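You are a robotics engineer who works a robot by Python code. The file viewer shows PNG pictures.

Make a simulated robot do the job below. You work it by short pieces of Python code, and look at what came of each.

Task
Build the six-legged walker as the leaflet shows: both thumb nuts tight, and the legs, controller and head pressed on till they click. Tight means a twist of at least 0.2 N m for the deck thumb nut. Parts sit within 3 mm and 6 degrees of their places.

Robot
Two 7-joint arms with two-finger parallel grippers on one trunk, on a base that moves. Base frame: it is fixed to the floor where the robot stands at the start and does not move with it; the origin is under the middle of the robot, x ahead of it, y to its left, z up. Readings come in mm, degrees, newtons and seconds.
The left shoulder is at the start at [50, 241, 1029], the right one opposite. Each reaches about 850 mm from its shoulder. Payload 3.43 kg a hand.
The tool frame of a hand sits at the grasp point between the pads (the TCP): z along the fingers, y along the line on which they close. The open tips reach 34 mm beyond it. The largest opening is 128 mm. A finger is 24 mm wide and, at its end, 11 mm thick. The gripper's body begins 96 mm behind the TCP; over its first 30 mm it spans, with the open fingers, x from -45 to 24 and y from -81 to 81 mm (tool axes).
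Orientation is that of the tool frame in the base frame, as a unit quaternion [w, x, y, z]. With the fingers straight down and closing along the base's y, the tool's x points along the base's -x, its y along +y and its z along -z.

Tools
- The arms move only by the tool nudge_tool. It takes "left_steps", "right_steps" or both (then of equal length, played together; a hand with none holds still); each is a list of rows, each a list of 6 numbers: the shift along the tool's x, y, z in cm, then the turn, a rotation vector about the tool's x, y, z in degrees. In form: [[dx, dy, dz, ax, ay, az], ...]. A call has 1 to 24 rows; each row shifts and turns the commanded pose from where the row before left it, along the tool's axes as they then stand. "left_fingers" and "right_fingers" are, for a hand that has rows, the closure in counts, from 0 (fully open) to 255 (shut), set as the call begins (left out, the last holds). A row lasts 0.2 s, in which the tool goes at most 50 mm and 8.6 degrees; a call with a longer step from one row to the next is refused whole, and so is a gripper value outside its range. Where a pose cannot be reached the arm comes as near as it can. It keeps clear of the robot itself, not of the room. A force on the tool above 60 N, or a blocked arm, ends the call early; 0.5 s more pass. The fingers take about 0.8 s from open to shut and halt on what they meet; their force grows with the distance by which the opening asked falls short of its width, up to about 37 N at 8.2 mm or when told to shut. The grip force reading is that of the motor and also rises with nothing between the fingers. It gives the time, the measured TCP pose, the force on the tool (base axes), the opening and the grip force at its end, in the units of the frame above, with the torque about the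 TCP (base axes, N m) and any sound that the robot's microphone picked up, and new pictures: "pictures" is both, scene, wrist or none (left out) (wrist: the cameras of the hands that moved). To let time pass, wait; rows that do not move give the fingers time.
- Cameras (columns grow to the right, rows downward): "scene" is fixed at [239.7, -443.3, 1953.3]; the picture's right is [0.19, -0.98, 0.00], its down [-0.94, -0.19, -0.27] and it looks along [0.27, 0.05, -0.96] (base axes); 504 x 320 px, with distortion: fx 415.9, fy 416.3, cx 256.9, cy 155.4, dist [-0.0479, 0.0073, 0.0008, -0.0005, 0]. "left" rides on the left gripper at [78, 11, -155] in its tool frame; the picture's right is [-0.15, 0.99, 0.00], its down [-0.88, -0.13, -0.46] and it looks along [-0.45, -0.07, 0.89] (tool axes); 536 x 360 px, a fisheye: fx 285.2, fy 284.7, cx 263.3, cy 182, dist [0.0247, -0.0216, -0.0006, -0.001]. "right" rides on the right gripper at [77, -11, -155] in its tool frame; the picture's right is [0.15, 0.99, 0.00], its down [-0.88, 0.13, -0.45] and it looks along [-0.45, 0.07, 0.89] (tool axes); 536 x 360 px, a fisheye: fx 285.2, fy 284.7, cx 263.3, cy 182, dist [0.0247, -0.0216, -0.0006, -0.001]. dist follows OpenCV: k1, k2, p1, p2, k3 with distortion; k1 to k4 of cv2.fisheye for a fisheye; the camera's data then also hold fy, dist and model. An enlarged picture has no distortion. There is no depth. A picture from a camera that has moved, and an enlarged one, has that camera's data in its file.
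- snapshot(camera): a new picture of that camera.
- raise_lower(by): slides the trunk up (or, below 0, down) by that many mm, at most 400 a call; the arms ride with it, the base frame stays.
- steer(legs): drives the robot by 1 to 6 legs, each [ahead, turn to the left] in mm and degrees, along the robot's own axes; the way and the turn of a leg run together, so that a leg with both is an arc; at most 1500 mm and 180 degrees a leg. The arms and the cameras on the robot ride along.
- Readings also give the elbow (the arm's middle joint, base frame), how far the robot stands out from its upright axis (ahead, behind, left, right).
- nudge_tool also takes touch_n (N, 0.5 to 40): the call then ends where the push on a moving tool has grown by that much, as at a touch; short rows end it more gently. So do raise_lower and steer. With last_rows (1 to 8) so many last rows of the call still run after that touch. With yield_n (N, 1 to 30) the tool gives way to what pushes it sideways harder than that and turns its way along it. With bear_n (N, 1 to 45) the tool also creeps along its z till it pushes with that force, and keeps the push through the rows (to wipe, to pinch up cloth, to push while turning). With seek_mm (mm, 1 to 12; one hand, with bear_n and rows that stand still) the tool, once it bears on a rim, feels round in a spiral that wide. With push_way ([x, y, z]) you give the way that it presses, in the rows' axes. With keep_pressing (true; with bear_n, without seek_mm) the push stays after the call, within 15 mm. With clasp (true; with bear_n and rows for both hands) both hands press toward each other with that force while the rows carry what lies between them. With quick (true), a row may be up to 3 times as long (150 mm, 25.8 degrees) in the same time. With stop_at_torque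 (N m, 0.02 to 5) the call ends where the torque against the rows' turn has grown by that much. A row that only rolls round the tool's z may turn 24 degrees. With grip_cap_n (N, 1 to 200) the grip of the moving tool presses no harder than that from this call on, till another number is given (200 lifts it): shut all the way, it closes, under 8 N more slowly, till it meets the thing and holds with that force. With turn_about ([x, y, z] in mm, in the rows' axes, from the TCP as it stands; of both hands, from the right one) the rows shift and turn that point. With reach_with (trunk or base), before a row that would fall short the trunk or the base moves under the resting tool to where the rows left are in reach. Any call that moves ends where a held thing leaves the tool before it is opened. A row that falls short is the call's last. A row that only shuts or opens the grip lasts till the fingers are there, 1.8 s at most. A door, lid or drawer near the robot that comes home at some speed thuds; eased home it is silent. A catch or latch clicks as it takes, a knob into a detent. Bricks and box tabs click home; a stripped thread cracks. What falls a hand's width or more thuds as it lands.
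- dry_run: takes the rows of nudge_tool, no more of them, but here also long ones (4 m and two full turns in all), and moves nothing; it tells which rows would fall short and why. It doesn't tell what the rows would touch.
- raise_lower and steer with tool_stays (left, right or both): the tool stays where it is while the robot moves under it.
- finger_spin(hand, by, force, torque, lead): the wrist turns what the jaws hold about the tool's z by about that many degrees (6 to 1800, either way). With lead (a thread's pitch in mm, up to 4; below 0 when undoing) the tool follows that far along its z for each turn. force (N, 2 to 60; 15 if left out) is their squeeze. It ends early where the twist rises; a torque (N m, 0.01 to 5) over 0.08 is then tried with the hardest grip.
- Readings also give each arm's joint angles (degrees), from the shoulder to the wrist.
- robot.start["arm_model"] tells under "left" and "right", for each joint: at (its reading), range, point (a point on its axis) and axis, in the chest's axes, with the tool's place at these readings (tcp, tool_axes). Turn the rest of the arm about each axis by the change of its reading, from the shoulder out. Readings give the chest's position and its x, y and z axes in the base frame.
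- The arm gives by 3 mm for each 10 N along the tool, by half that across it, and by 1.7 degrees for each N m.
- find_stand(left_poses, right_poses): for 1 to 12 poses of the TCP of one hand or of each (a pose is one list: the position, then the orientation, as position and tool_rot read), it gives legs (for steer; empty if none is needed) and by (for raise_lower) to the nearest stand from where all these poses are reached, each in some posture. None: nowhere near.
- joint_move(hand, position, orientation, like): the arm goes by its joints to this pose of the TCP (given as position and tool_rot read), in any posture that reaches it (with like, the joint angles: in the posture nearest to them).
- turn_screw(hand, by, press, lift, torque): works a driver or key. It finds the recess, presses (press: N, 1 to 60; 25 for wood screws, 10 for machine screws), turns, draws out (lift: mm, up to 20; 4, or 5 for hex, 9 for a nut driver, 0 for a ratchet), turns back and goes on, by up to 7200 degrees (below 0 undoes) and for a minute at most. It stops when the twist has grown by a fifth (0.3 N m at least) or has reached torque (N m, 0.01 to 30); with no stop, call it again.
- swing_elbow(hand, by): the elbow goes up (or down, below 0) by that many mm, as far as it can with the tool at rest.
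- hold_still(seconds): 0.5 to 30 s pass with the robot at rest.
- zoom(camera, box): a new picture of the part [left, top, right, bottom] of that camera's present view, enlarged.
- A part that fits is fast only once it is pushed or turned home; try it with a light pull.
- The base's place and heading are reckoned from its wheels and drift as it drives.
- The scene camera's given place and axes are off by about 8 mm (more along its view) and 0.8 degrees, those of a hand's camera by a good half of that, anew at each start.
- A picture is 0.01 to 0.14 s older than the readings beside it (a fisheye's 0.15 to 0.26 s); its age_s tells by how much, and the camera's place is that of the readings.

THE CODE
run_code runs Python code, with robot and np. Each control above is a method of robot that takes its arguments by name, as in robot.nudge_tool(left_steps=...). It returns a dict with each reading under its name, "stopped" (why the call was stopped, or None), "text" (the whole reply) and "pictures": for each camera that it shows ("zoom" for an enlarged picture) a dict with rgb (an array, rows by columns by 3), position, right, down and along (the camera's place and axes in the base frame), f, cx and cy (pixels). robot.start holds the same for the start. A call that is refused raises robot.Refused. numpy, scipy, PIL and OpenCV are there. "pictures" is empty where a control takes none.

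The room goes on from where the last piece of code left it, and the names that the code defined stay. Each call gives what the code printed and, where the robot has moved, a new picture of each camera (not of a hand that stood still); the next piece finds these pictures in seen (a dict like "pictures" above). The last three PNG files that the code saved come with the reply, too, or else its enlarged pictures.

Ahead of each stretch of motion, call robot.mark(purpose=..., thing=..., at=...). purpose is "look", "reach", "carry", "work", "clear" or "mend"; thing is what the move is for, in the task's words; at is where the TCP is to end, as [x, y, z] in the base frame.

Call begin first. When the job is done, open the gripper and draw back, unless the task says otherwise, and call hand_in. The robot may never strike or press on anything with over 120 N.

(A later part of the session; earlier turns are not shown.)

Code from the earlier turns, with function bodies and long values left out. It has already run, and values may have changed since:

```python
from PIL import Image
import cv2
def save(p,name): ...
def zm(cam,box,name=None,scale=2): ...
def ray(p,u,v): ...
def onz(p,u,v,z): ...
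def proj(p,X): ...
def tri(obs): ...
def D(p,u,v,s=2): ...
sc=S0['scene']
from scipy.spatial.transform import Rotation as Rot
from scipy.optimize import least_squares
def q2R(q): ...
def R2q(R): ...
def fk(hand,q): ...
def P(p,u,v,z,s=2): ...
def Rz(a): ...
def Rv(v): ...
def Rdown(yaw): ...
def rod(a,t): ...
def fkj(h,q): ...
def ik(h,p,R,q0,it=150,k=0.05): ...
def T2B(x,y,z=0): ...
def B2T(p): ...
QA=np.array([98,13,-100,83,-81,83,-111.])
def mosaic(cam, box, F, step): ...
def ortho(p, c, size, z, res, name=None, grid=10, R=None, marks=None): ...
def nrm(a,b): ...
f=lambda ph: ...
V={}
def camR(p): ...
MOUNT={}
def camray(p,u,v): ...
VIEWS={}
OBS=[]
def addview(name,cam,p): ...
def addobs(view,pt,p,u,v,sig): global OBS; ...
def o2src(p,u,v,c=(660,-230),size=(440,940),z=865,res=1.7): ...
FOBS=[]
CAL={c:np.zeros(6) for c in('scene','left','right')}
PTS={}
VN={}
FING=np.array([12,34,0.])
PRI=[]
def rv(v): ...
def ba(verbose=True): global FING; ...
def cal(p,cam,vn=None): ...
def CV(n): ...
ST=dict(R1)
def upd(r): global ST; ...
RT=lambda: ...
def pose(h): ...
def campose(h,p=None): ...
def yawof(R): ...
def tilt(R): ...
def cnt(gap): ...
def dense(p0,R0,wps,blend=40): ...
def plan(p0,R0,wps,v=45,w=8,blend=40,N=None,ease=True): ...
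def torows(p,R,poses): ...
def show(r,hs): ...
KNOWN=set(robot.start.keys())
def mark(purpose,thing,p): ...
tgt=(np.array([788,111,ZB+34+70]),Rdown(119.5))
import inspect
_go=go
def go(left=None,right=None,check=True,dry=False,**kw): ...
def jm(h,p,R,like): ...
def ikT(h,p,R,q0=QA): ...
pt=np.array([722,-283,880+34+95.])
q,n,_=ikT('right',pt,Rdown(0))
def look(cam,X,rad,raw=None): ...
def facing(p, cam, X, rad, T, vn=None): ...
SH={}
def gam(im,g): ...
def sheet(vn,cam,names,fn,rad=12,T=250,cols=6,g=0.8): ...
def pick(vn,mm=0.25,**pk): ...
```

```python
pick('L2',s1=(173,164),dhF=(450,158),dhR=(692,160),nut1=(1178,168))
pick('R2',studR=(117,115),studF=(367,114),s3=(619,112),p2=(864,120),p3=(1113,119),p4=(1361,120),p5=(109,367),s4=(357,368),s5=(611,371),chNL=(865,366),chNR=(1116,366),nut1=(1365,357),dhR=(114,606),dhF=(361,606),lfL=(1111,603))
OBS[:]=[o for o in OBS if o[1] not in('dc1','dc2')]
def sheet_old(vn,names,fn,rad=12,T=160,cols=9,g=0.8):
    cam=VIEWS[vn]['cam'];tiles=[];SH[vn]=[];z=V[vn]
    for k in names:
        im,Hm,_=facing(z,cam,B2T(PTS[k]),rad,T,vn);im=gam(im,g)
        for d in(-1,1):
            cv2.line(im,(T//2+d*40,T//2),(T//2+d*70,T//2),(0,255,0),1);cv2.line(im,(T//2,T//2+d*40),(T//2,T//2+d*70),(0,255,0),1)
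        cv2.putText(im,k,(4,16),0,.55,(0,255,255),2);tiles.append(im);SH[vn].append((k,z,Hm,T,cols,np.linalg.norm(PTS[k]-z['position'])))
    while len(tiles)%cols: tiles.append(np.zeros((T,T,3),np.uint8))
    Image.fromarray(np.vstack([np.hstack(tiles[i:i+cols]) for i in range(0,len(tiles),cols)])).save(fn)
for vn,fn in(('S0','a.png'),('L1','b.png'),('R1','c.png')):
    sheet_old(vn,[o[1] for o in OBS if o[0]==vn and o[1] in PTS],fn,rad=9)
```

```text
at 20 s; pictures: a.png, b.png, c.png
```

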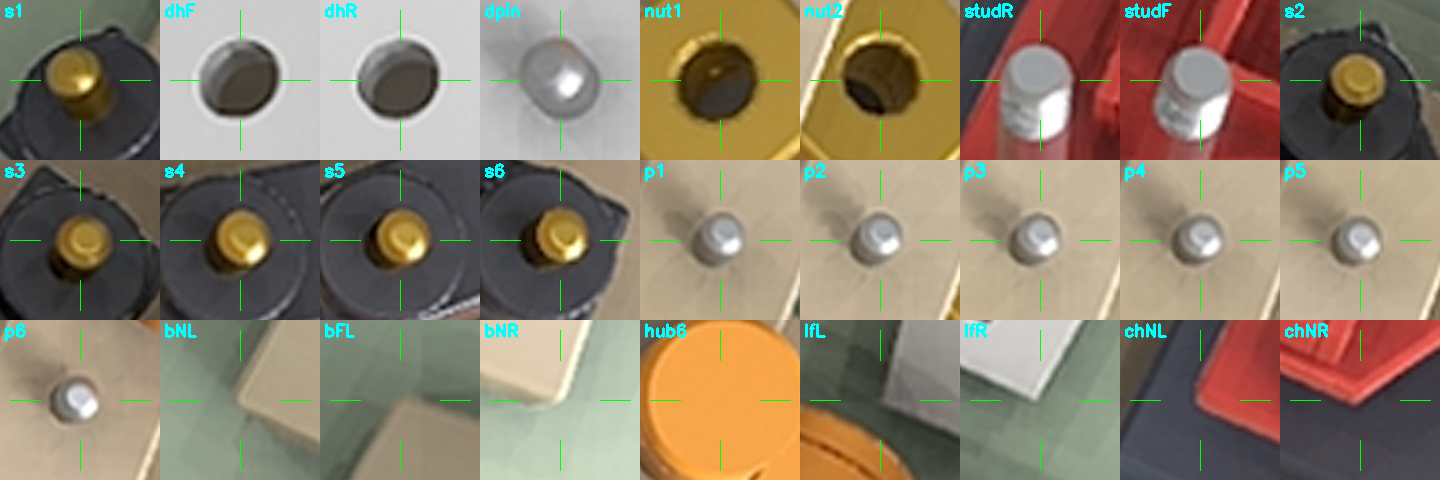

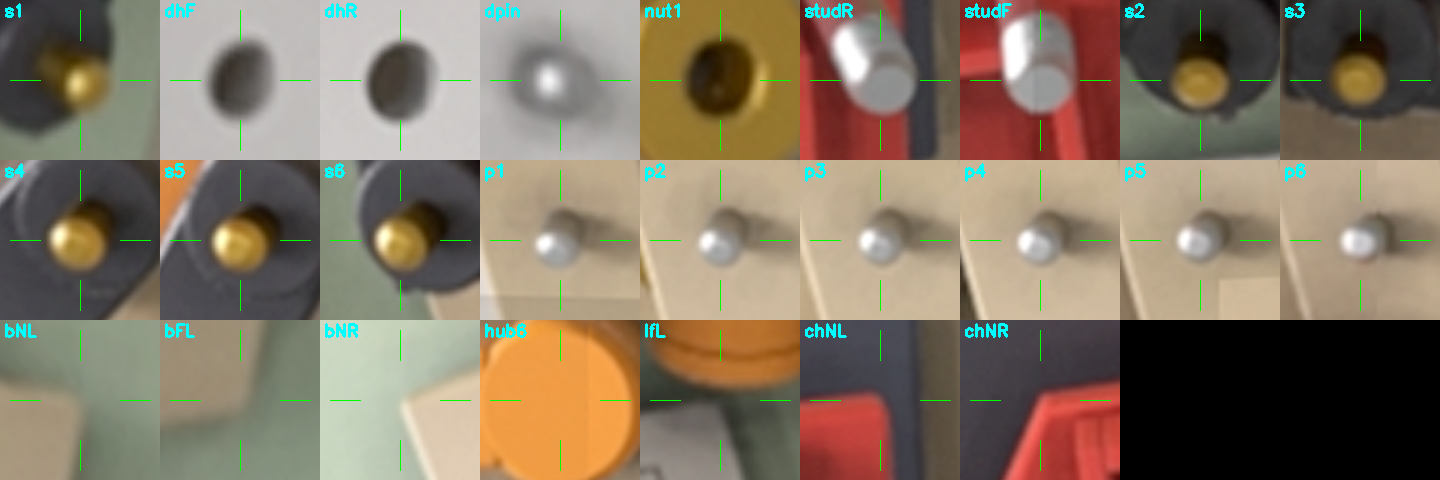

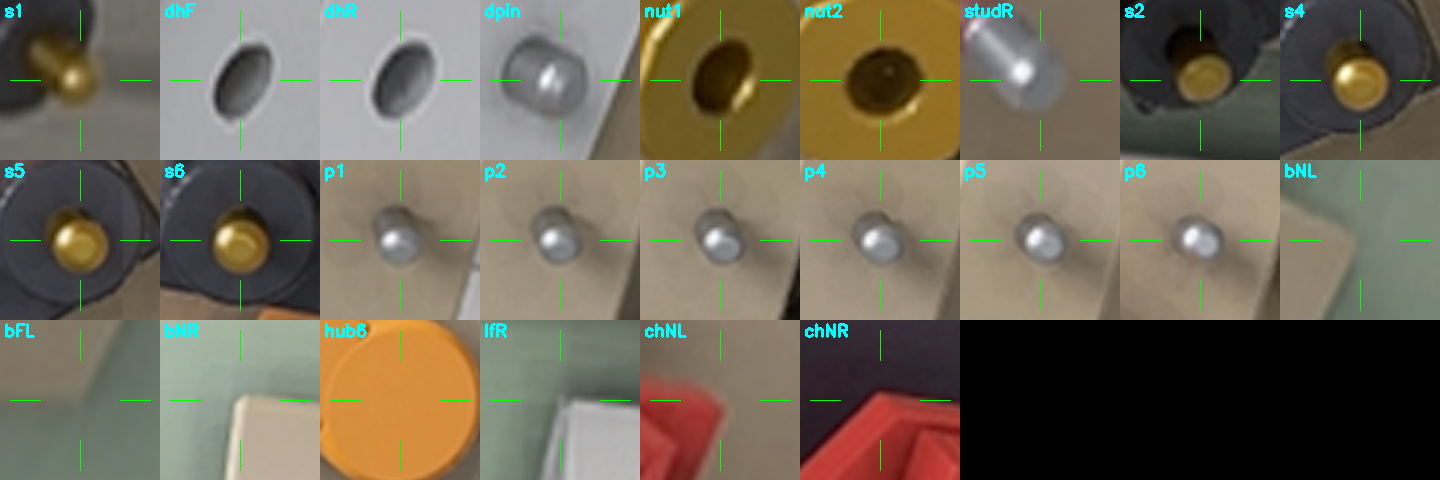

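```python
pick('S0',s1=(70,70),dhF=(239,79),dhR=(399,78),dpin=(555,72),nut1=(715,78),nut2=(882,74),studR=(1038,70),studF=(1198,72),s2=(1358,77),s3=(84,239),s4=(244,236),s5=(404,235),s6=(563,233),p1=(723,236),p2=(881,236),p3=(1040,236),p4=(1201,236),p5=(1361,238),p6=(78,399),bNL=(238,397),bFL=(404,398),bNR=(560,398),hub6=(725,397),lfL=(882,405),lfR=(1035,400),chNL=(1196,395),chNR=(1356,396))
pick('L1',s1=(88,87),dhF=(242,80),dhR=(402,81),dpin=(571,86),nut1=(724,77),studR=(885,89),studF=(1041,90),s2=(1200,87),s3=(1359,84),s4=(76,246),s5=(238,247),s6=(397,247),p1=(555,251),p2=(718,250),p3=(878,249),p4=(1037,247),p5=(1196,244),p6=(1355,244),bNL=(82,402),bFL=(243,411),bNR=(404,403),hub6=(554,400),lfL=(722,404),chNL=(884,402),chNR=(1046,404))
pick('R1',s1=(82,86),dhF=(243,82),dhR=(404,81),dpin=(567,86),nut1=(726,80),nut2=(885,83),studR=(1042,86),s2=(1206,81),s4=(1362,87),s5=(82,247),s6=(241,248),p1=(402,249),p2=(561,248),p3=(725,248),p4=(885,247),p5=(1048,244),p6=(1205,243),bNL=(1356,238),bFL=(80,400),bNR=(243,399),hub6=(398,400),lfR=(566,399),chNL=(724,408),chNR=(882,402))
src=inspect.getsource(ba) if False else None
VSIG=np.array([.4,.4,.4,.08,.08,.08])
def ba(verbose=True,vs=None):
    global FING
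    vs=VSIG if vs is None else np.array(vs)
    pn=sorted({o[1] for o in OBS if sum(1 for q in OBS if q[1]==o[1])>1});vn=[v for v in VIEWS if VIEWS[v]['cam']!='scene' and any(o[0]==v for o in OBS)]
    ob=[o for o in OBS if o[1] in pn]
    for k in pn:
        if k not in PTS:
            A=np.zeros((3,3));b=np.zeros(3)
            for o in ob:
                if o[1]==k:
                    d=VIEWS[o[0]]['R']@o[2];M=np.eye(3)-np.outer(d,d);A+=M;b+=M@VIEWS[o[0]]['t']
            PTS[k]=np.linalg.solve(A,b)
    cams=['scene','left','right'];allv=[v for v in VIEWS if any(o[0]==v for o in OBS)]
    x0=np.r_[np.concatenate([CAL[c] for c in cams]),FING,np.concatenate([VN.get(v,np.zeros(6)) for v in vn]),np.concatenate([PTS[k] for k in pn])]
    iv=np.array([allv.index(o[0]) for o in ob]);ip=np.array([pn.index(o[1]) for o in ob]);dd=np.array([o[2] for o in ob]);sg=np.array([o[3] for o in ob])
    def res(x,split=False):
        cal={c:x[6*i:6*i+6] for i,c in enumerate(cams)};fg=x[18:21];vv=x[21:21+6*len(vn)].reshape(-1,6);X=x[21+6*len(vn):].reshape(-1,3)
        Rc={c:rv(cal[c][3:]) for c in cams};RR=[];tt=[];Rn=rv(vv[:,3:])
        for v in allv:
            w=VIEWS[v];c=w['cam'];R=w['R']@Rc[c];t=w['t']+w['R']@cal[c][:3]
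            if c!='scene':
                j=vn.index(v);tcp=w['t']-w['R']@MOUNT[c][0].T@MOUNT[c][1]
                R=Rn[j]@R;t=tcp+Rn[j]@(t-tcp)+vv[j,:3]
            RR.append(R);tt.append(t)
        RR=np.array(RR);tt=np.array(tt)
        c=np.einsum('nij,ni->nj',RR[iv],X[ip]-tt[iv]);dist=np.linalg.norm(c,axis=1);e=(c/dist[:,None]-dd)
        out=[(e/sg[:,None]).ravel()];fe=[]
        for h,sx,sy,gap,d in FOBS:
            Xt=np.array([sx*fg[0],sy*(gap/2+fg[2]),fg[1]]);Rm,tm=MOUNT[h]
            c2=(Rm@Rc[h]).T@(Xt-tm-Rm@cal[h][:3]);fe.append((c2/np.linalg.norm(c2)-d)/0.0015)
        out+=fe
        out+=[cal['scene']/np.array([20,20,20,2,2,2]),cal['left']/np.array([3,3,4,.4,.4,.4]),cal['right']/np.array([3,3,4,.4,.4,.4]),(fg-[12,34,0])/[1,.7,.7],(vv/vs).ravel()]
        Pd={k:X[i] for i,k in enumerate(pn)}
        out.append(np.array([f(Pd) for f in PRI]))
        if split: return e*dist[:,None],np.array(fe)
        return np.concatenate(out)
    s=least_squares(res,x0,loss='soft_l1',f_scale=2,x_scale='jac');x=s.x
    for i,c in enumerate(cams): CAL[c]=x[6*i:6*i+6]
    FING=x[18:21]
    for j,v in enumerate(vn): VN[v]=x[21+6*j:27+6*j]
    for i,k in enumerate(pn): PTS[k]=x[21+6*len(vn)+3*i:24+6*len(vn)+3*i]
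    if verbose:
        sd=np.sqrt(np.diag(np.linalg.inv(s.jac.T@s.jac)))
        for i,c in enumerate(cams): print(c,CAL[c],'+-',sd[6*i:6*i+6])
        print('finger',FING,'cost',s.cost)
        for v in vn: print(v,B2T(VN[v][:3]),B2T(VN[v][3:]))
        e,fe=res(x,True);n=np.linalg.norm(e,axis=1);print('rms mm',np.sqrt((n**2).mean()),[(ob[i][0],ob[i][1],round(float(n[i]),1)) for i in np.argsort(-n)[:6]],'finger res',np.linalg.norm(fe,axis=1))
ba();ba(vs=[1.5,1.5,1.5,.2,.2,.2])
for k in PTS: print(k,B2T(PTS[k]))
for h in('left','right'):
    c=V[h[0].upper()+'2'];Rt=q2R(ST[h+'_tool_rot']);print(h,Rt.T@(c['position']-np.array(ST[h+'_position'])))
```

```text
scene [-0.51 -0.76 -6.    0.41  0.69  0.54] +- [2.35 2.79 1.63 0.14 0.12 0.08]
left [ 1.24  3.2   0.19  0.64  0.04 -0.08] +- [0.43 0.53 1.49 0.11 0.1  0.08]
right [-0.01 -0.14 -1.51 -0.01  0.28 -0.23] +- [0.37 0.51 1.53 0.11 0.08 0.08]
finger [11.87 34.11  2.19] cost 24.66102573426167
L1 [ 0.14 -0.15  0.15] [ 0.02 -0.01  0.04]
R1 [-0.04 -0.08 -0.25] [-0.05 -0.02 -0.01]
L2 [ 0.19 -0.2  -0.55] [-0.02 -0.05 -0.01]
R2 [-0.31  0.54  0.73] [0.08 0.03 0.03]
rms mm 0.2078340298912912 [('L1', 's1', 0.6), ('S0', 'lfL', 0.5), ('S0', 'hub6', 0.5), ('L1', 'chNL', 0.5), ('R1', 'chNL', 0.4), ('S0', 'p2', 0.4)] finger res [0.55 0.12 0.55 0.81 0.69 0.44 0.74 1.14]
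scene [ 1.4  -0.42 -3.16  0.44  0.59  0.51] +- [3.14 3.33 2.7  0.17 0.16 0.12]
left [ 1.01  2.81  2.77  0.57  0.1  -0.05] +- [0.72 0.74 1.94 0.19 0.18 0.11]
right [-0.14 -0.54  2.02 -0.06  0.29 -0.23] +- [0.62 0.69 1.99 0.17 0.15 0.11]
finger [11.69 33.93  1.17] cost 15.866535505985869
L1 [ 0.29 -0.27 -0.03] [0.03 0.09 0.09]
R1 [-0.45  0.05 -0.43] [-0.01 -0.03  0.03]
L2 [ 1.15 -0.53 -1.13] [-0.03 -0.09  0.02]
R2 [-0.97  0.79  1.71] [0.07 0.03 0.05]
rms mm 0.19411561785972767 [('S0', 's1', 0.5), ('S0', 'hub6', 0.5), ('S0', 'lfL', 0.5), ('L1', 'chNL', 0.4), ('L1', 's1', 0.4), ('S0', 'p2', 0.4)] finger res [0.28 0.24 0.29 0.33 0.41 0.27 0.33 0.58]
bFL [842.82 227.15 832.62]
bNL [504.41 226.15 832.52]
bNR [ 505.82 -690.28  832.46]
chNL [ 697.57 -201.88  882.42]
chNR [ 698.49 -355.43  879.65]
dc1 [599.49  -9.24 830.11]
dc2 [541.4  -16.97 831.2 ]
dhF [547.43 113.31 840.8 ]
dhR [564.2    0.71 840.84]
dpin [540.47 157.02 847.88]
hub6 [ 560.76 -497.85  929.33]
lfL [ 867.99 -113.44  825.98]
lfR [ 864.54 -533.69  825.94]
nut1 [536.87 -57.48 847.93]
nut2 [ 790.5  -517.15  847.92]
p1 [ 809.23 -491.19  923.32]
p2 [ 755.69 -491.29  922.92]
p3 [ 701.82 -491.35  922.77]
p4 [ 647.66 -491.34  922.98]
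p5 [ 593.71 -491.52  922.71]
p6 [ 539.68 -491.73  923.38]
s1 [776.55 207.48 882.04]
s2 [ 819.98 -431.78  882.07]
s3 [ 746.61 -437.77  882.63]
s4 [ 674.25 -541.09  882.15]
s5 [ 600.15 -558.59  882.12]
s6 [ 629.65 -662.98  882.08]
studF [ 763.46 -328.33  936.23]
studR [ 763.24 -214.61  936.22]
left [  77.57   13.88 -155.62]
right [  76.06  -10.65 -156.4 ]
at 20 s; pictures: none, as the robot has not moved
```

```python
VSIG=np.array([1,1,1,.12,.12,.12]);ba(False)
V['R2']=mosaic('right',[160,75,360,235],1500,(100,100));V['L2']=mosaic('left',[210,90,440,250],1400,(100,100))
ZB=float(PTS['bNL'][2]);print(ZB,[B2T(PTS[k]) for k in('studF','studR','lfL','lfR')])
_=ortho(CV('R2'),(760,-285),(160,200),ZB+60,7,'a.png',grid=10)
a=ortho(CV('S1'),(725,105),(90,110),ZB+26,6,None);b=ortho(CV('L2'),(725,105),(90,110),ZB+26,6,None)
Image.fromarray(np.hstack([a,b])).save('b.png')
```

```text
833.3310475223668 [array([ 763.21, -328.46,  936.94]), array([ 763.  , -214.73,  936.92]), array([ 867.68, -113.64,  826.72]), array([ 864.24, -533.89,  826.68])]
at 20 s; pictures: a.png, b.png
```

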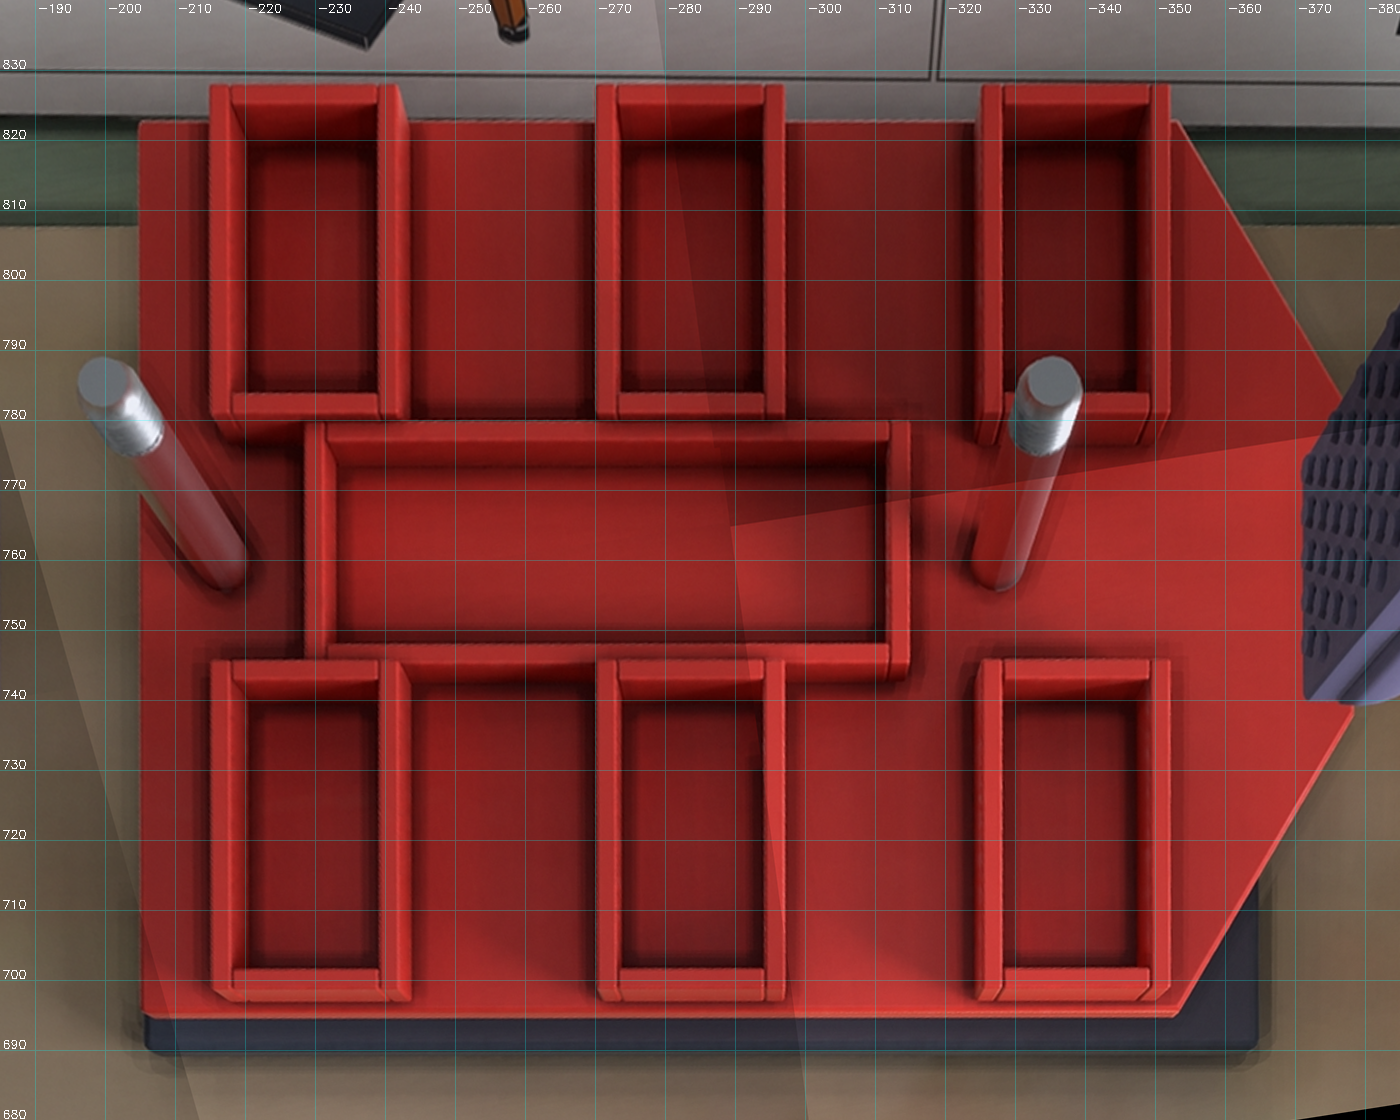

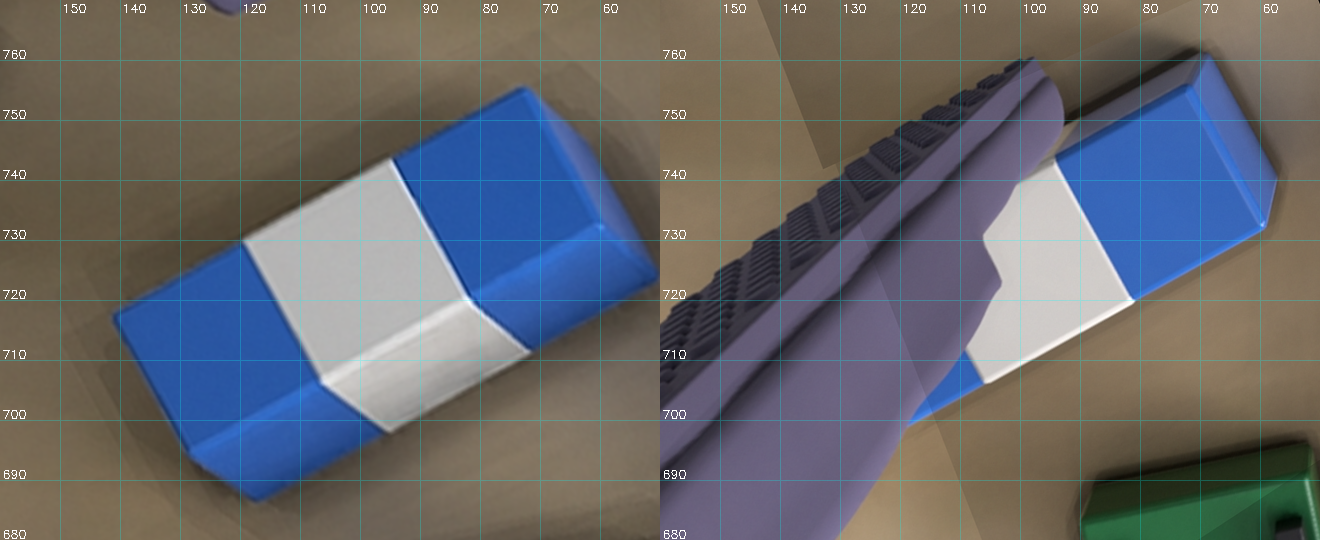

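```python
CH=np.array([763.3,-283.6,ZB+50]);CHyaw=0.0
pb=np.array([724.75,100.5,ZB+13+34]);pr=np.array([722.3,-283.6,CH[2]+2+34])
mark('reach','battery and chassis',pr)
r=go(left=[(pb+[0,0,45],Rdown(119.2),20),(pb,Rdown(119.2))],right=[(pr+[0,0,40],Rdown(0),15),(pr,Rdown(0))],lf=41,rf=41,v=22)
def near(h,X,rad,fn,T=600,g=0.85,marks=()):
    z=look(h,X,rad*1.2);im,Hm,vc=facing(z,h,X,rad,T);im=gam(im,g)
    for m in marks:
        uv=proj(vc,RT()@np.array(m,float))[0];cv2.drawMarker(im,tuple(int(round(a)) for a in uv),(0,255,0),cv2.MARKER_CROSS,12,1)
    if fn: Image.fromarray(im).save(fn)
    return im,vc
a,_=near('left',pb-[0,0,21],55,None);b,_=near('right',pr-[0,0,26],55,None)
Image.fromarray(np.hstack([a,b])).save('a.png')
```

```text
left p [722.43  98.23 878.9 ] yaw 118.98 tilt [-0.11  0.05] F [-0.12  0.07  0.5 ] T [0.   0.03 0.  ] gap 41.0 grip 0.0 q [ 109.   59. -125.   93.  -80.   72.  -31.]
right p [ 723.97 -282.14  921.  ] yaw 0.02 tilt [-0.03  0.23] F [ 0.05  0.22 -0.1 ] T [ 0.02 -0.01 -0.01] gap 41.0 grip 0.0 q [  99.   10. -103.   80.  -79.   80. -112.]
  t 22.2 stopped None ["left joints allow a turn about the tool's z of: [140.0, -200.0]", "right joints allow a turn about the tool's z of: [300.0, -60.0]"]
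at 22 s; pictures: scene, right, left, a.png
```

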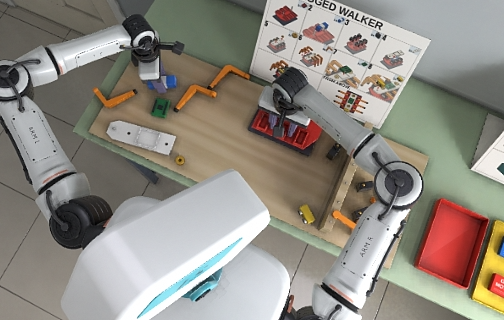

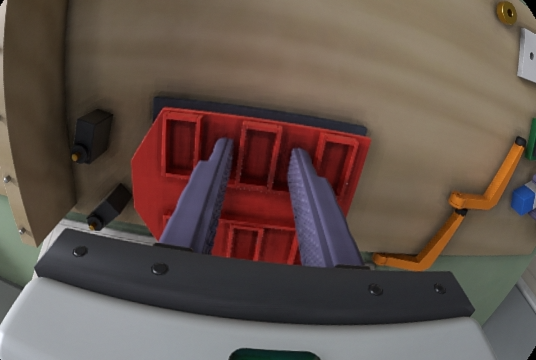

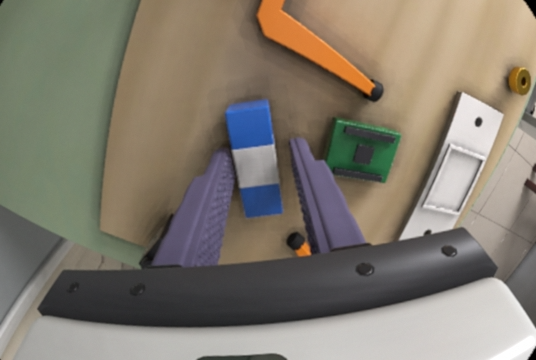

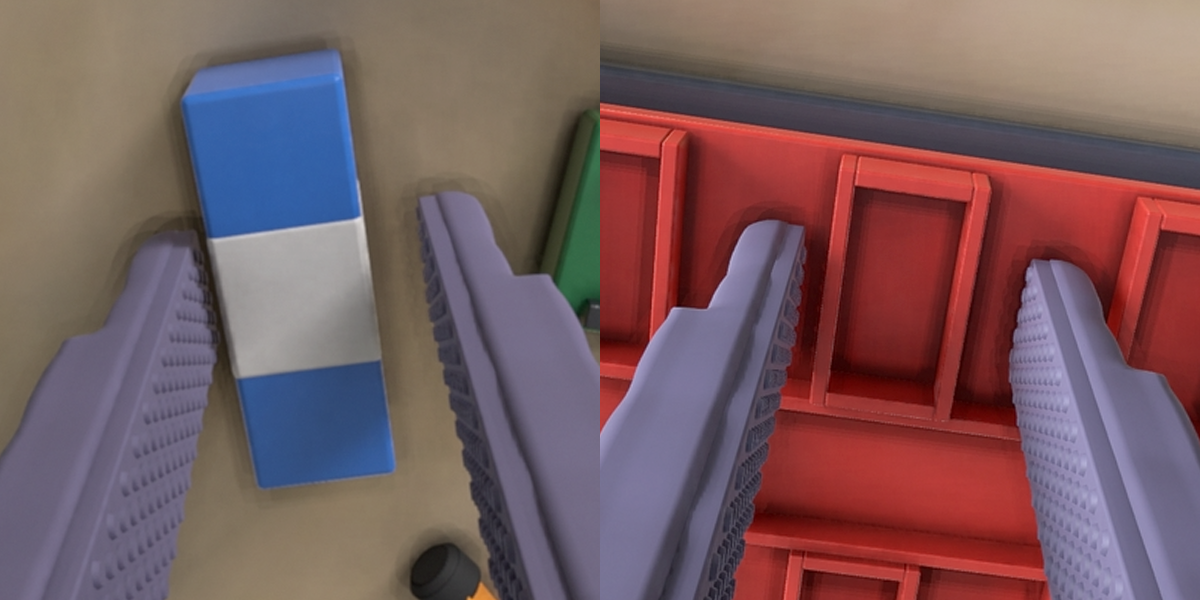

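```python
import io,contextlib
# true mounts (tool frame) from the adjustment; given mounts averaged as we go
MT={h:(MOUNT[h][0]@rv(CAL[h][3:]),MOUNT[h][1]+MOUNT[h][0]@CAL[h][:3]) for h in('left','right')}
MS={'left':[[77.48,11.85,-154.92],[79.21,11.04,-153.84],[77.57,13.88,-155.62]],'right':[[78.2,-10.6,-157.6],[78.26,-11.38,-159.3],[76.06,-10.65,-156.4]]}
MR={h:[MOUNT[h][0]]*2 for h in MS}
KF={}
def rvec(R): return np.degrees(Rot.from_matrix(R).as_rotvec())
def skew(v): return np.array([[0,-v[2],v[1]],[v[2],0,-v[0]],[-v[1],v[0],0]])
def kf_meas(h,p,R,sp,sr):
    k=KF[h];e=np.r_[p-k['p'],rvec(R@k['R'].T)];G=k['P']@np.linalg.inv(k['P']+np.diag(np.r_[np.ones(3)*sp,np.ones(3)*sr]**2))
    d=G@e;k['p']=k['p']+d[:3];k['R']=rv(d[3:])@k['R'];k['P']=(np.eye(6)-G)@k['P'];return e
def rdg(h): return B2T(ST[h+'_position']),RT().T@q2R(ST[h+'_tool_rot'])
def kf_update(h,reset=False):
    p,R=rdg(h)
    if h not in KF: KF[h]=dict(p=p,R=R,P=np.diag([100.]*3+[9.]*3))
    if reset: KF[h]['P']=KF[h]['P']+np.diag([1e4]*3+[(100. if reset is True else reset)]*3)
    c=robot.snapshot(camera=h)['pictures'][h];Rc=RT().T@camR(c);tc=B2T(c['position'])
    MR[h].append(R.T@Rc);Rm=Rot.from_matrix(np.array(MR[h])).mean().as_matrix()
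    MS[h].append(R.T@(tc-p));tm=np.mean(MS[h],0)
    R2=Rc@Rm.T;p2=tc-R2@tm
    e=kf_meas(h,(p+p2)/2,rv(rvec(R2@R.T)/2)@R,0.8,0.1);KF[h]['raw']=c;KF[h]['e']=e;KF[h]['d']=np.r_[p2-p,rvec(R2@R.T)]
def kf_rows(h,rows):
    k=KF[h];p0=k['p'].copy()
    for r_ in rows: k['p']=k['p']+k['R']@np.array(r_[:3])*10;k['R']=k['R']@rv(r_[3:])
    F=np.eye(6);F[:3,3:]=-skew(k['p']-p0)*np.pi/180;L=min(1,np.linalg.norm(k['p']-p0)/200)
    k['P']=F@k['P']@F.T+np.diag([(0.1+0.3*L)**2]*3+[(0.005+0.02*L)**2]*3)
def pose(h): return KF[h]['p'].copy(),KF[h]['R'].copy()
for h in('left','right'): kf_update(h)
def show(r,hs):
    snd=[l for l in r['text'].split('\n') if l.split(':')[0] not in KNOWN and not l.startswith('at ') and 'joints allow' not in l]
    for h in hs:
        p,R=pose(h);print(h,'p',p,'yaw %.2f'%yawof(R),'tilt',tilt(R),'inn',KF[h]['e'].round(1),'F',B2T(ST[h+'_ft_force']).round(1),'T',B2T(ST[h+'_wrist_torque']),'gap',ST[h+'_finger_gap'],'grip',ST[h+'_gripper_force'],'q',np.round(ST[h+'_joint angles']).astype(int))
    print('  t',r.get('clock'),'stopped',r.get('stopped'),snd)
def nudge(rows,lf=None,rf=None,quiet=False,**kw):
    a={h+'_steps':[[float(x) for x in r_] for r_ in rows[h]] for h in rows}
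    if lf is not None and 'left' in rows: a['left_fingers']=cnt(lf)
    if rf is not None and 'right' in rows: a['right_fingers']=cnt(rf)
    r=upd(robot.nudge_tool(**a,**kw))
    for h in rows:
        if r['stopped'] or 'bear_n' in kw or 'yield_n' in kw:
            rot=any(np.abs(np.array(rows[h])[:,3:]).max()>0.3 for _ in[0]) or 'yield_n' in kw
            if not rot: kf_rows(h,rows[h])
            kf_update(h,True if rot else 0.01)
        else: kf_rows(h,rows[h]);kf_update(h)
    if not quiet: show(r,rows)
    return r
def go(left=None,right=None,lf=None,rf=None,v=45,w=8,blend=40,dry=False,check=True,ease=True,**kw):
    W={h:x for h,x in(('left',left),('right',right)) if x is not None}
    S={h:pose(h) for h in W}
    N=max(len(plan(*S[h],W[h],v,w,blend,ease=ease)) for h in W)
    PL={h:plan(*S[h],W[h],v,w,blend,N,ease) for h in W}
    rows={h:torows(*S[h],PL[h]) for h in W}
    nc=-(-N//24);k=-(-N//nc)
    if dry or check:
        idx=sorted(set(np.linspace(0,N-1,min(N,24)).round().astype(int)))
        t=robot.dry_run(**{h+'_steps':torows(*S[h],[PL[h][i] for i in idx]) for h in W})['text']
        if dry: print(N,'rows;',t);return
        if 'every row is in reach' not in t: print('DRY:',t);raise RuntimeError('would fall short')
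    for i in range(nc):
        r=nudge({h:rows[h][i*k:(i+1)*k] for h in W},lf,rf,quiet=True,**kw)
        if r['stopped']: break
    show(r,W);return r
def grip(h,gap,n=1,**kw): return nudge({h:[[0]*6]*n},gap,gap,**kw)
def jm(h,p,R,like):
    r=upd(robot.joint_move(hand=h,position=[float(x) for x in RT()@np.array(p,float)],orientation=R2q(RT()@R),like=[float(x) for x in like]))
    KF[h].update(p=np.array(p,float),R=R,P=np.diag([.25]*3+[.01]*3));kf_update(h);show(r,[h]);return r
def setcam(z,h,tp=None):
    # picture dict with camera pose in the TABLE frame, from the filtered tool pose
    q=dict(z)
    if h=='scene':
        c=cal(z,'scene');R=RT().T@camR(c);t=B2T(c['position'])
    else:
        p,Rt=tp or pose(h);R=Rt@MT[h][0];t=p+Rt@MT[h][1];q['tool']=(p,Rt);q['gap']=ST[h+'_finger_gap']
    q.update(position=t,right=R[:,0],down=R[:,1],along=R[:,2],hand=h);return q
def shot(h,X,rad):
    raw=setcam(KF[h]['raw'] if h!='scene' else sc,h);X=np.array(X,float);uv=proj(raw,X)[0];rp=max(rad/np.linalg.norm(X-raw['position'])*raw['f'],8);Hh,W=raw['rgb'].shape[:2]
    return setcam(robot.zoom(camera=h,box=[float(b) for b in(max(0,uv[0]-rp),max(0,uv[1]-rp),min(W,uv[0]+rp),min(Hh,uv[1]+rp))])['pictures']['zoom'],h)
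def shots(h,X,rad,n=2):
    raw=setcam(KF[h]['raw'],h);X=np.array(X,float);uv=proj(raw,X)[0];rp=rad/np.linalg.norm(X-raw['position'])*raw['f']
    box=[max(0,uv[0]-rp),max(0,uv[1]-rp),min(536,uv[0]+rp),min(360,uv[1]+rp)];st=2*rp/(0.9*n+0.1)+0.01
    return setcam(mosaic(h,box,min(1700,536/st*285*0.9),(st,st)),h)
def rect(cx,cy,a,b,z): 
    c=[(cx-a/2,cy-b/2,z),(cx+a/2,cy-b/2,z),(cx+a/2,cy+b/2,z),(cx-a/2,cy+b/2,z)];return [(c[i],c[(i+1)%4]) for i in range(4)]
def circ(cx,cy,r_,z,n=16):
    c=[(cx+r_*np.cos(a),cy+r_*np.sin(a),z) for a in np.linspace(0,2*np.pi,n+1)];return [(c[i],c[i+1]) for i in range(n)]
def samp(segs,ds=1.5,m=0.8):
    X=[];T=[]
    for a,b in segs:
        a=np.array(a,float);b=np.array(b,float);L=np.linalg.norm(b-a);t=(b-a)/L
        for s in ([L/2] if L<2*m+ds else np.linspace(m,L-m,int((L-2*m)/ds)+1)): X.append(a+t*s);T.append(t)
    return np.array(X),np.array(T)
def box(c,size,R=np.eye(3)): return (np.array(c,float),np.array(size,float)/2,R)
def hidden(o,X,boxes):
    hid=np.zeros(len(X),bool)
    for c,hs,R in boxes:
        a=(o-c)@R;d=(X-o)@R;d=np.where(np.abs(d)<1e-9,1e-9,d);t1=(-hs-a)/d;t2=(hs-a)/d
        tn=np.minimum(t1,t2).max(1);tf=np.maximum(t1,t2).min(1);hid|=(tn<tf)&(tn<1-0.4/np.linalg.norm(d,axis=1))&(tf>0)
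    return hid
def handboxes(p):
    if 'tool' not in p: return []
    t,R=p['tool'];g=p['gap']/2;B=[]
    for s in(-1,1):
        B+=[box(t+R@[0,s*(g+6),15],(26,14,40),R),box(t+R@[0,s*(g+10),-45],(28,22,100),R)]
    return B+[box(t+R@[-10,0,-112],(74,170,36),R)]
def efit(p,segs,t0,R0,occ=(),own=(),sig=(5,5,5,.15,.15,3),rs=(3,1.5,.8,.5),ds=1.5,fn=None,g=0.7,thr=2.0,log=True,verbose=True):
    X,T=samp(segs,ds);t=np.array(t0,float);R=R0;x=np.zeros(6)
    im=p['rgb'].astype(np.float32);im=cv2.GaussianBlur(np.log(im+12)*100 if log else im,(0,0),1.0);o=p['position'];Hh,W=im.shape[:2];sig=np.array(sig,float)
    P_=lambda x:(X@(rv(x[3:])@R0).T+t0+x[:3])
    for rr in rs:
        Xw=P_(x);Rn=rv(x[3:])@R0;uv=proj(p,Xw);tv=proj(p,Xw+0.1*T@Rn.T)-uv;tv/=np.linalg.norm(tv,axis=1)[:,None]+1e-12;n=np.c_[-tv[:,1],tv[:,0]]
        ppm=p['f']/((Xw-o)@p['along']);k=rr*np.median(ppm);s=np.arange(-k-1,k+1.01,0.5)
        ok=~hidden(o,Xw,list(occ)+handboxes(p)+[(t0+x[:3]+Rn@c,hs,Rn@Rb) for c,hs,Rb in own])&(uv[:,0]>k+3)&(uv[:,0]<W-k-3)&(uv[:,1]>k+3)&(uv[:,1]<Hh-k-3)
        prof=0
        for dt in(-2,0,2):
            q=(uv[:,None]+dt*tv[:,None]+s[None,:,None]*n[:,None]).astype(np.float32);prof=prof+cv2.remap(im,q[...,0],q[...,1],cv2.INTER_LINEAR)/3
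        gr=np.linalg.norm(prof[:,2:]-prof[:,:-2],axis=2);s2=s[1:-1]
        pk=(gr[:,1:-1]>=gr[:,:-2])&(gr[:,1:-1]>=gr[:,2:]);sc_=np.where(pk,np.sqrt(gr[:,1:-1])*np.exp(-.5*(s2[1:-1]/k)**2),0);j=sc_.argmax(1)+1;i=np.arange(len(j))
        den=gr[i,j-1]-2*gr[i,j]+gr[i,j+1];off=s2[j]+0.5*np.clip(0.5*(gr[i,j-1]-gr[i,j+1])/np.where(den==0,-1,den),-.5,.5)
        ok&=(gr[i,j]>thr)&(sc_.max(1)>0);tg=uv+off[:,None]*n
        def res(y): return np.r_[(((proj(p,P_(y))-tg)*n).sum(1)/ppm)[ok]/max(0.2,rr/4),y/sig*3]
        x=least_squares(res,x,loss='cauchy',f_scale=1.0,x_scale=[1,1,1,1,1,1]).x
    e=((proj(p,P_(x))-tg)*n).sum(1)/ppm
    if verbose: print('  fit shift',x,'n',ok.sum(),'of',len(ok),'inl %.2f'%(np.abs(e[ok])<.25).mean(),'med %.2f'%np.median(np.abs(e[ok])))
    ov=None
    if fn is not None:
        uv=proj(p,P_(x));lo=np.maximum(uv[ok].min(0)-25,0).astype(int);hi=np.minimum(uv[ok].max(0)+25,[W,Hh]).astype(int);S_=(fn if isinstance(fn,int) else 700)/max(hi-lo)
        ov=cv2.resize(gam(p['rgb'][lo[1]:hi[1],lo[0]:hi[0]],g),None,fx=S_,fy=S_,interpolation=cv2.INTER_CUBIC if S_>1 else cv2.INTER_AREA)
        for a,k_,ee in zip((uv-lo+.5)*S_-.5,ok,e):
            if k_: cv2.circle(ov,(int(a[0]*16),int(a[1]*16)),14,(0,255,0) if abs(ee)<.25 else (255,255,0),-1,cv2.LINE_AA,4)
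        OV.append(ov)
    return t0+x[:3],rv(x[3:])@R0
OV=[]
def flush(fn='a.png'):
    if OV:
        Hh=max(o.shape[0] for o in OV);Image.fromarray(np.hstack([np.pad(o,((0,Hh-o.shape[0]),(0,4),(0,0))) for o in OV])).save(fn);OV.clear()
def yz(R): return float(np.degrees(np.arctan2(R[1,0],R[0,0])))
CHSEG=sum([rect(sx*41,y,47.1,27,10)+rect(sx*41,y,41.1,21,10) for sx in(-1,1) for y in(-55,0,55)],[])
STUD=[np.array([0,69,53.6]),np.array([0,-45,53.6])]
CHOWN=[box((0,s[1],26),(9,9,54)) for s in STUD]
p=shots('right',CH+[0,0,10],100)
t,R=efit(p,CHSEG,CH,Rz(0),own=CHOWN,fn=800);print(t,rvec(R),'tool',pose('right')[0])
BAT=(78.6,26.3,26)
BATSEG=rect(0,0,BAT[0],BAT[1],26)+[((s*14,-13,26),(s*14,13,26)) for s in(-1,1)]
p=shot('left',pb-[0,0,21],55)
t,R=efit(p,BATSEG,np.array([724.75,100.5,ZB]),Rz(119.2),fn=500,sig=(5,5,1,.1,.1,3));print(t,yz(R),'tool',pose('left')[0],yawof(pose('left')[1]))
flush()
```

```text
fit shift [-1.03 -1.18  1.54 -0.14 -0.21  0.03] n 467 of 1056 inl 0.88 med 0.04
[ 762.27 -284.78  884.87] [-0.14 -0.21  0.03] tool [ 724.27 -281.9   920.51]
  fit shift [ 1.82 -1.31  2.47 -0.    0.    0.21] n 151 of 172 inl 0.77 med 0.11
[726.57  99.19 835.8 ] 119.41368112341331 tool [722.74  98.61 879.28] 119.00473860488418
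at 22 s; pictures: a.png
```

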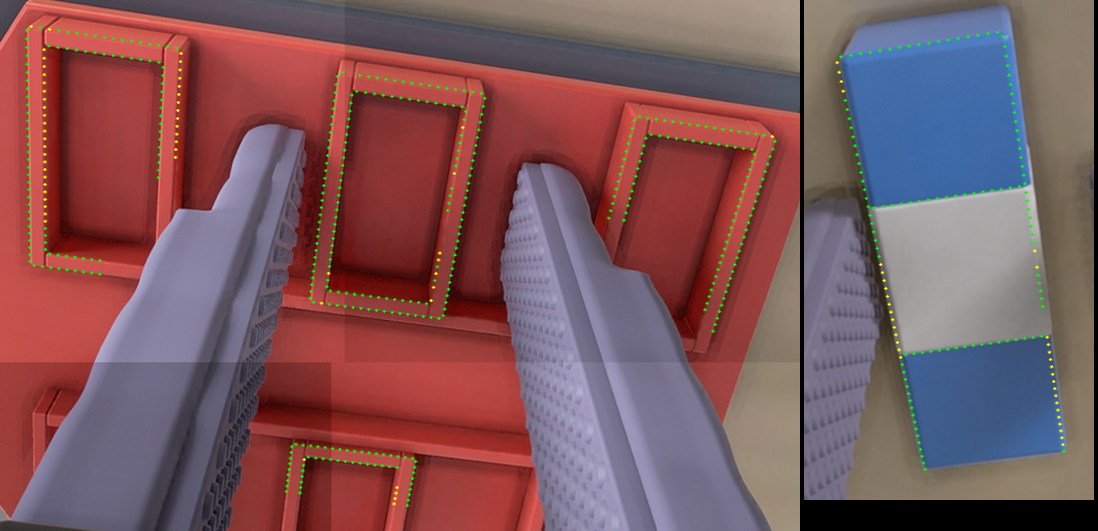

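```python
pl,Rl=pose('left');pr_,Rr_=pose('right')
mark('reach','battery and chassis',pr_+[0,-2.9,0])
go(left=[(np.array([726.57,99.19,pl[2]+1]),Rdown(119.4))],right=[(pr_+[-1,-2.9,0.3],Rdown(0))],check=False,ease=False)
nudge({'left':[[0]*6],'right':[[0]*6]},lf=0,rf=0)
pr_,Rr_=pose('right')
mark('work','chassis stand, to make room for the far legs',pr_+[-40,0,0])
r=go(right=[(pr_+[-40,0,0],Rr_)],v=5,ease=False,touch_n=16)
print(r['text'])
```

```text
left p [725.94  99.35 880.37] yaw 119.49 tilt [-0.01  0.  ] inn [-1.2  0.3  0.2  0.   0.   0.2] F [0.2 0.8 0.2] T [-0.02 -0.03 -0.04] gap 41.0 grip 0.2 q [ 109   58 -125   92  -80   72  -31]
right p [ 722.82 -284.59  920.42] yaw 0.03 tilt [ 0.09 -0.08] inn [-0.9  0.4 -0.8 -0.2 -0.2  0.1] F [-0.3 -0.3  0.4] T [-0.03  0.02  0.  ] gap 41.0 grip 0.0 q [  99   10 -103   81  -80   80 -112]
  t 22.9 stopped None []
left p [725.83  99.33 880.46] yaw 119.52 tilt [-0.01  0.  ] inn [-0.3 -0.1  0.3  0.  -0.   0.1] F [ 1.3 -1.2  0.7] T [ 0.01  0.03 -0.01] gap 27.0 grip 37.1 q [ 109   58 -125   92  -80   72  -31]
right p [ 722.49 -284.46  920.72] yaw 0.05 tilt [ 0.11 -0.08] inn [-1.   0.4  0.9  0.  -0.1  0. ] F [-0.6  0.6  0.5] T [ 0.07 -0.   -0.02] gap 26.9 grip 37.1 q [  99   10 -103   81  -80   80 -111]
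  t 23.6 stopped None ['left_mean force: [-0.4, -0.46, 0.04]', 'right_mean force: [0.26, 0.2, 0.18]']
right p [ 683.71 -284.82  920.34] yaw 0.03 tilt [ 0.32 -0.09] inn [ 4.4 -1.3 -1.  -0.  -0.8 -0.1] F [ 8.7 -0.6  0.1] T [ 0.33 -0.31  0.09] gap 27.0 grip 36.9 q [ 100   13 -103   92  -81   79 -104]
  t 25.7 stopped None []
clock: 25.7
left_position: [729.1, -80.5, 880.5]
left_tool_rot: [0.0, 0.796, -0.605, 0.0]
left_ft_force: [0.3, -0.4, 1.5]
left_wrist_torque: [0.01, -0.01, -0.01]
left_finger_gap: 27.0
left_gripper_force: 36.6
left_joint angles: [109.3, 58.6, -124.6, 91.9, -80.2, 72.1, -31.1]
left_elbow: [507.5, 100.0, 1209.1]
right_position: [597.1, -443.2, 919.9]
right_tool_rot: [0.008, 0.123, 0.992, -0.002]
right_ft_force: [8.3, -2.7, 0.1]
right_wrist_torque: [0.25, -0.38, 0.09]
right_finger_gap: 27.0
right_gripper_force: 36.9
right_joint angles: [100.0, 12.9, -102.8, 91.5, -81.3, 79.2, -103.8]
right_elbow: [435.1, -693.7, 1209.4]
right joints allow a turn about the tool's z of: [300.0, -60.0]
trunk travel left (down, up): [-330.0, 71.0]
robot x, y, heading: [166.4, -322.6, -14.6]
stands out: [549.0, 280.0, 567.0, 351.0]
chest position: [168.7, -323.2, 1159.5]
chest axes: [[0.9677, -0.2522, -0.0006], [0.2522, 0.9677, 0.0], [0.0006, -0.0002, 1.0]]
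at 26 s; pictures: scene, right, left
```

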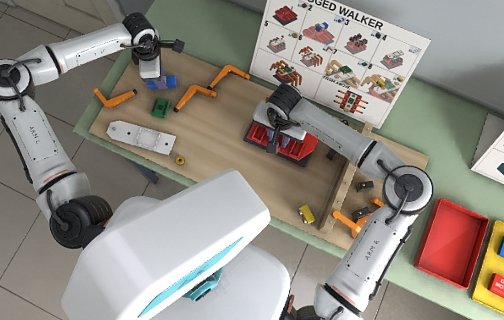

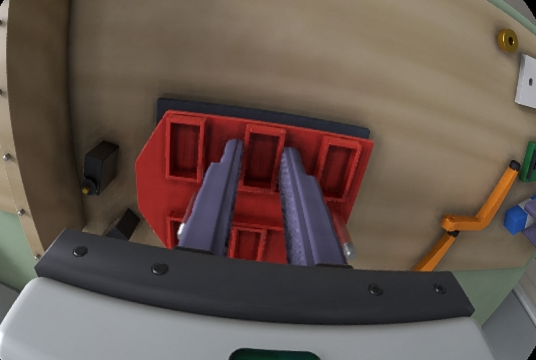

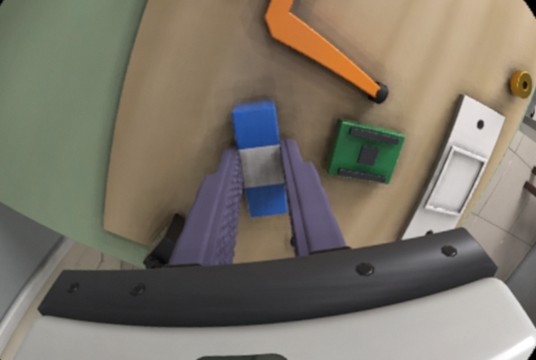

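```python
KF['right']['p']=np.array([682.5,-284.5,920.6]);KF['right']['R']=rv([0.08,-0.05,0])@Rdown(0.04)
_kfu=kf_update
def kf_update(h,reset=False):
    F=np.linalg.norm(ST[h+'_ft_force']);Tq=np.linalg.norm(ST[h+'_wrist_torque'])
    if (F>3 or Tq>0.2) and not reset and h in KF:
        k0={a:(b.copy() if hasattr(b,'copy') else b) for a,b in KF[h].items()};_kfu(h)
        for a in('p','R','P'): KF[h][a]=k0[a]
    else: _kfu(h,reset)
p=shot('scene',[727,-283,890],110)
t,R=efit(p,CHSEG,np.array([727,-283.6,CH[2]]),Rz(0),own=CHOWN,occ=[box((690,-283,1100),(110,200,140))],sig=(5,5,.1,.05,.05,3),rs=(5,3,1.5,.8),fn=500);print(t,rvec(R))
CH=t.copy();CHR=Rz(yz(R))
p=shot('left',pose('left')[0]-[0,0,21],55)
t,R=efit(p,BATSEG[0:4:2]+BATSEG[1:4:2]+BATSEG[4:],np.array([726,99.3,ZB+2]),Rz(119.5),fn=500,sig=(5,5,1,.1,.1,3))
pl,Rl=pose('left');print(t,yz(R),'in tool',Rl.T@(t-pl))
INH={'left':(Rl.T@(t-pl),Rl.T@R)}
flush('a.png')
z=shot('right',[737,-436,865],40);Image.fromarray(gam(z['rgb'],.6)).save('b.png')
def ort(p,c,size,z,res,grid=10,g=0.7): return gam(ortho(p,c,size,z,res,None,grid,R=np.eye(3)),g)
S0T=setcam(V['S0'],'scene')
def tab(p): 
    q=dict(p);R=RT().T@camR(p);q.update(position=B2T(p['position']),right=R[:,0],down=R[:,1],along=R[:,2]);return q
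Image.fromarray(np.hstack([ort(q,(665,-550),(60,60),ZB+38,8) for q in(S0T,tab(CV('R1')),tab(CV('L1')))])).save('c.png')
```

```text
fit shift [ 2.79 -1.94 -0.    0.    0.   -0.06] n 157 of 1056 inl 0.68 med 0.15
[ 729.79 -285.54  883.33] [ 0.    0.   -0.06]
  fit shift [ 0.06 -0.04 -0.22 -0.    0.   -0.14] n 115 of 172 inl 0.85 med 0.09
[726.06  99.26 835.12] 119.3614479254319 in tool [ 0.18 -0.17 45.34]
at 26 s; pictures: a.png, b.png, c.png
```

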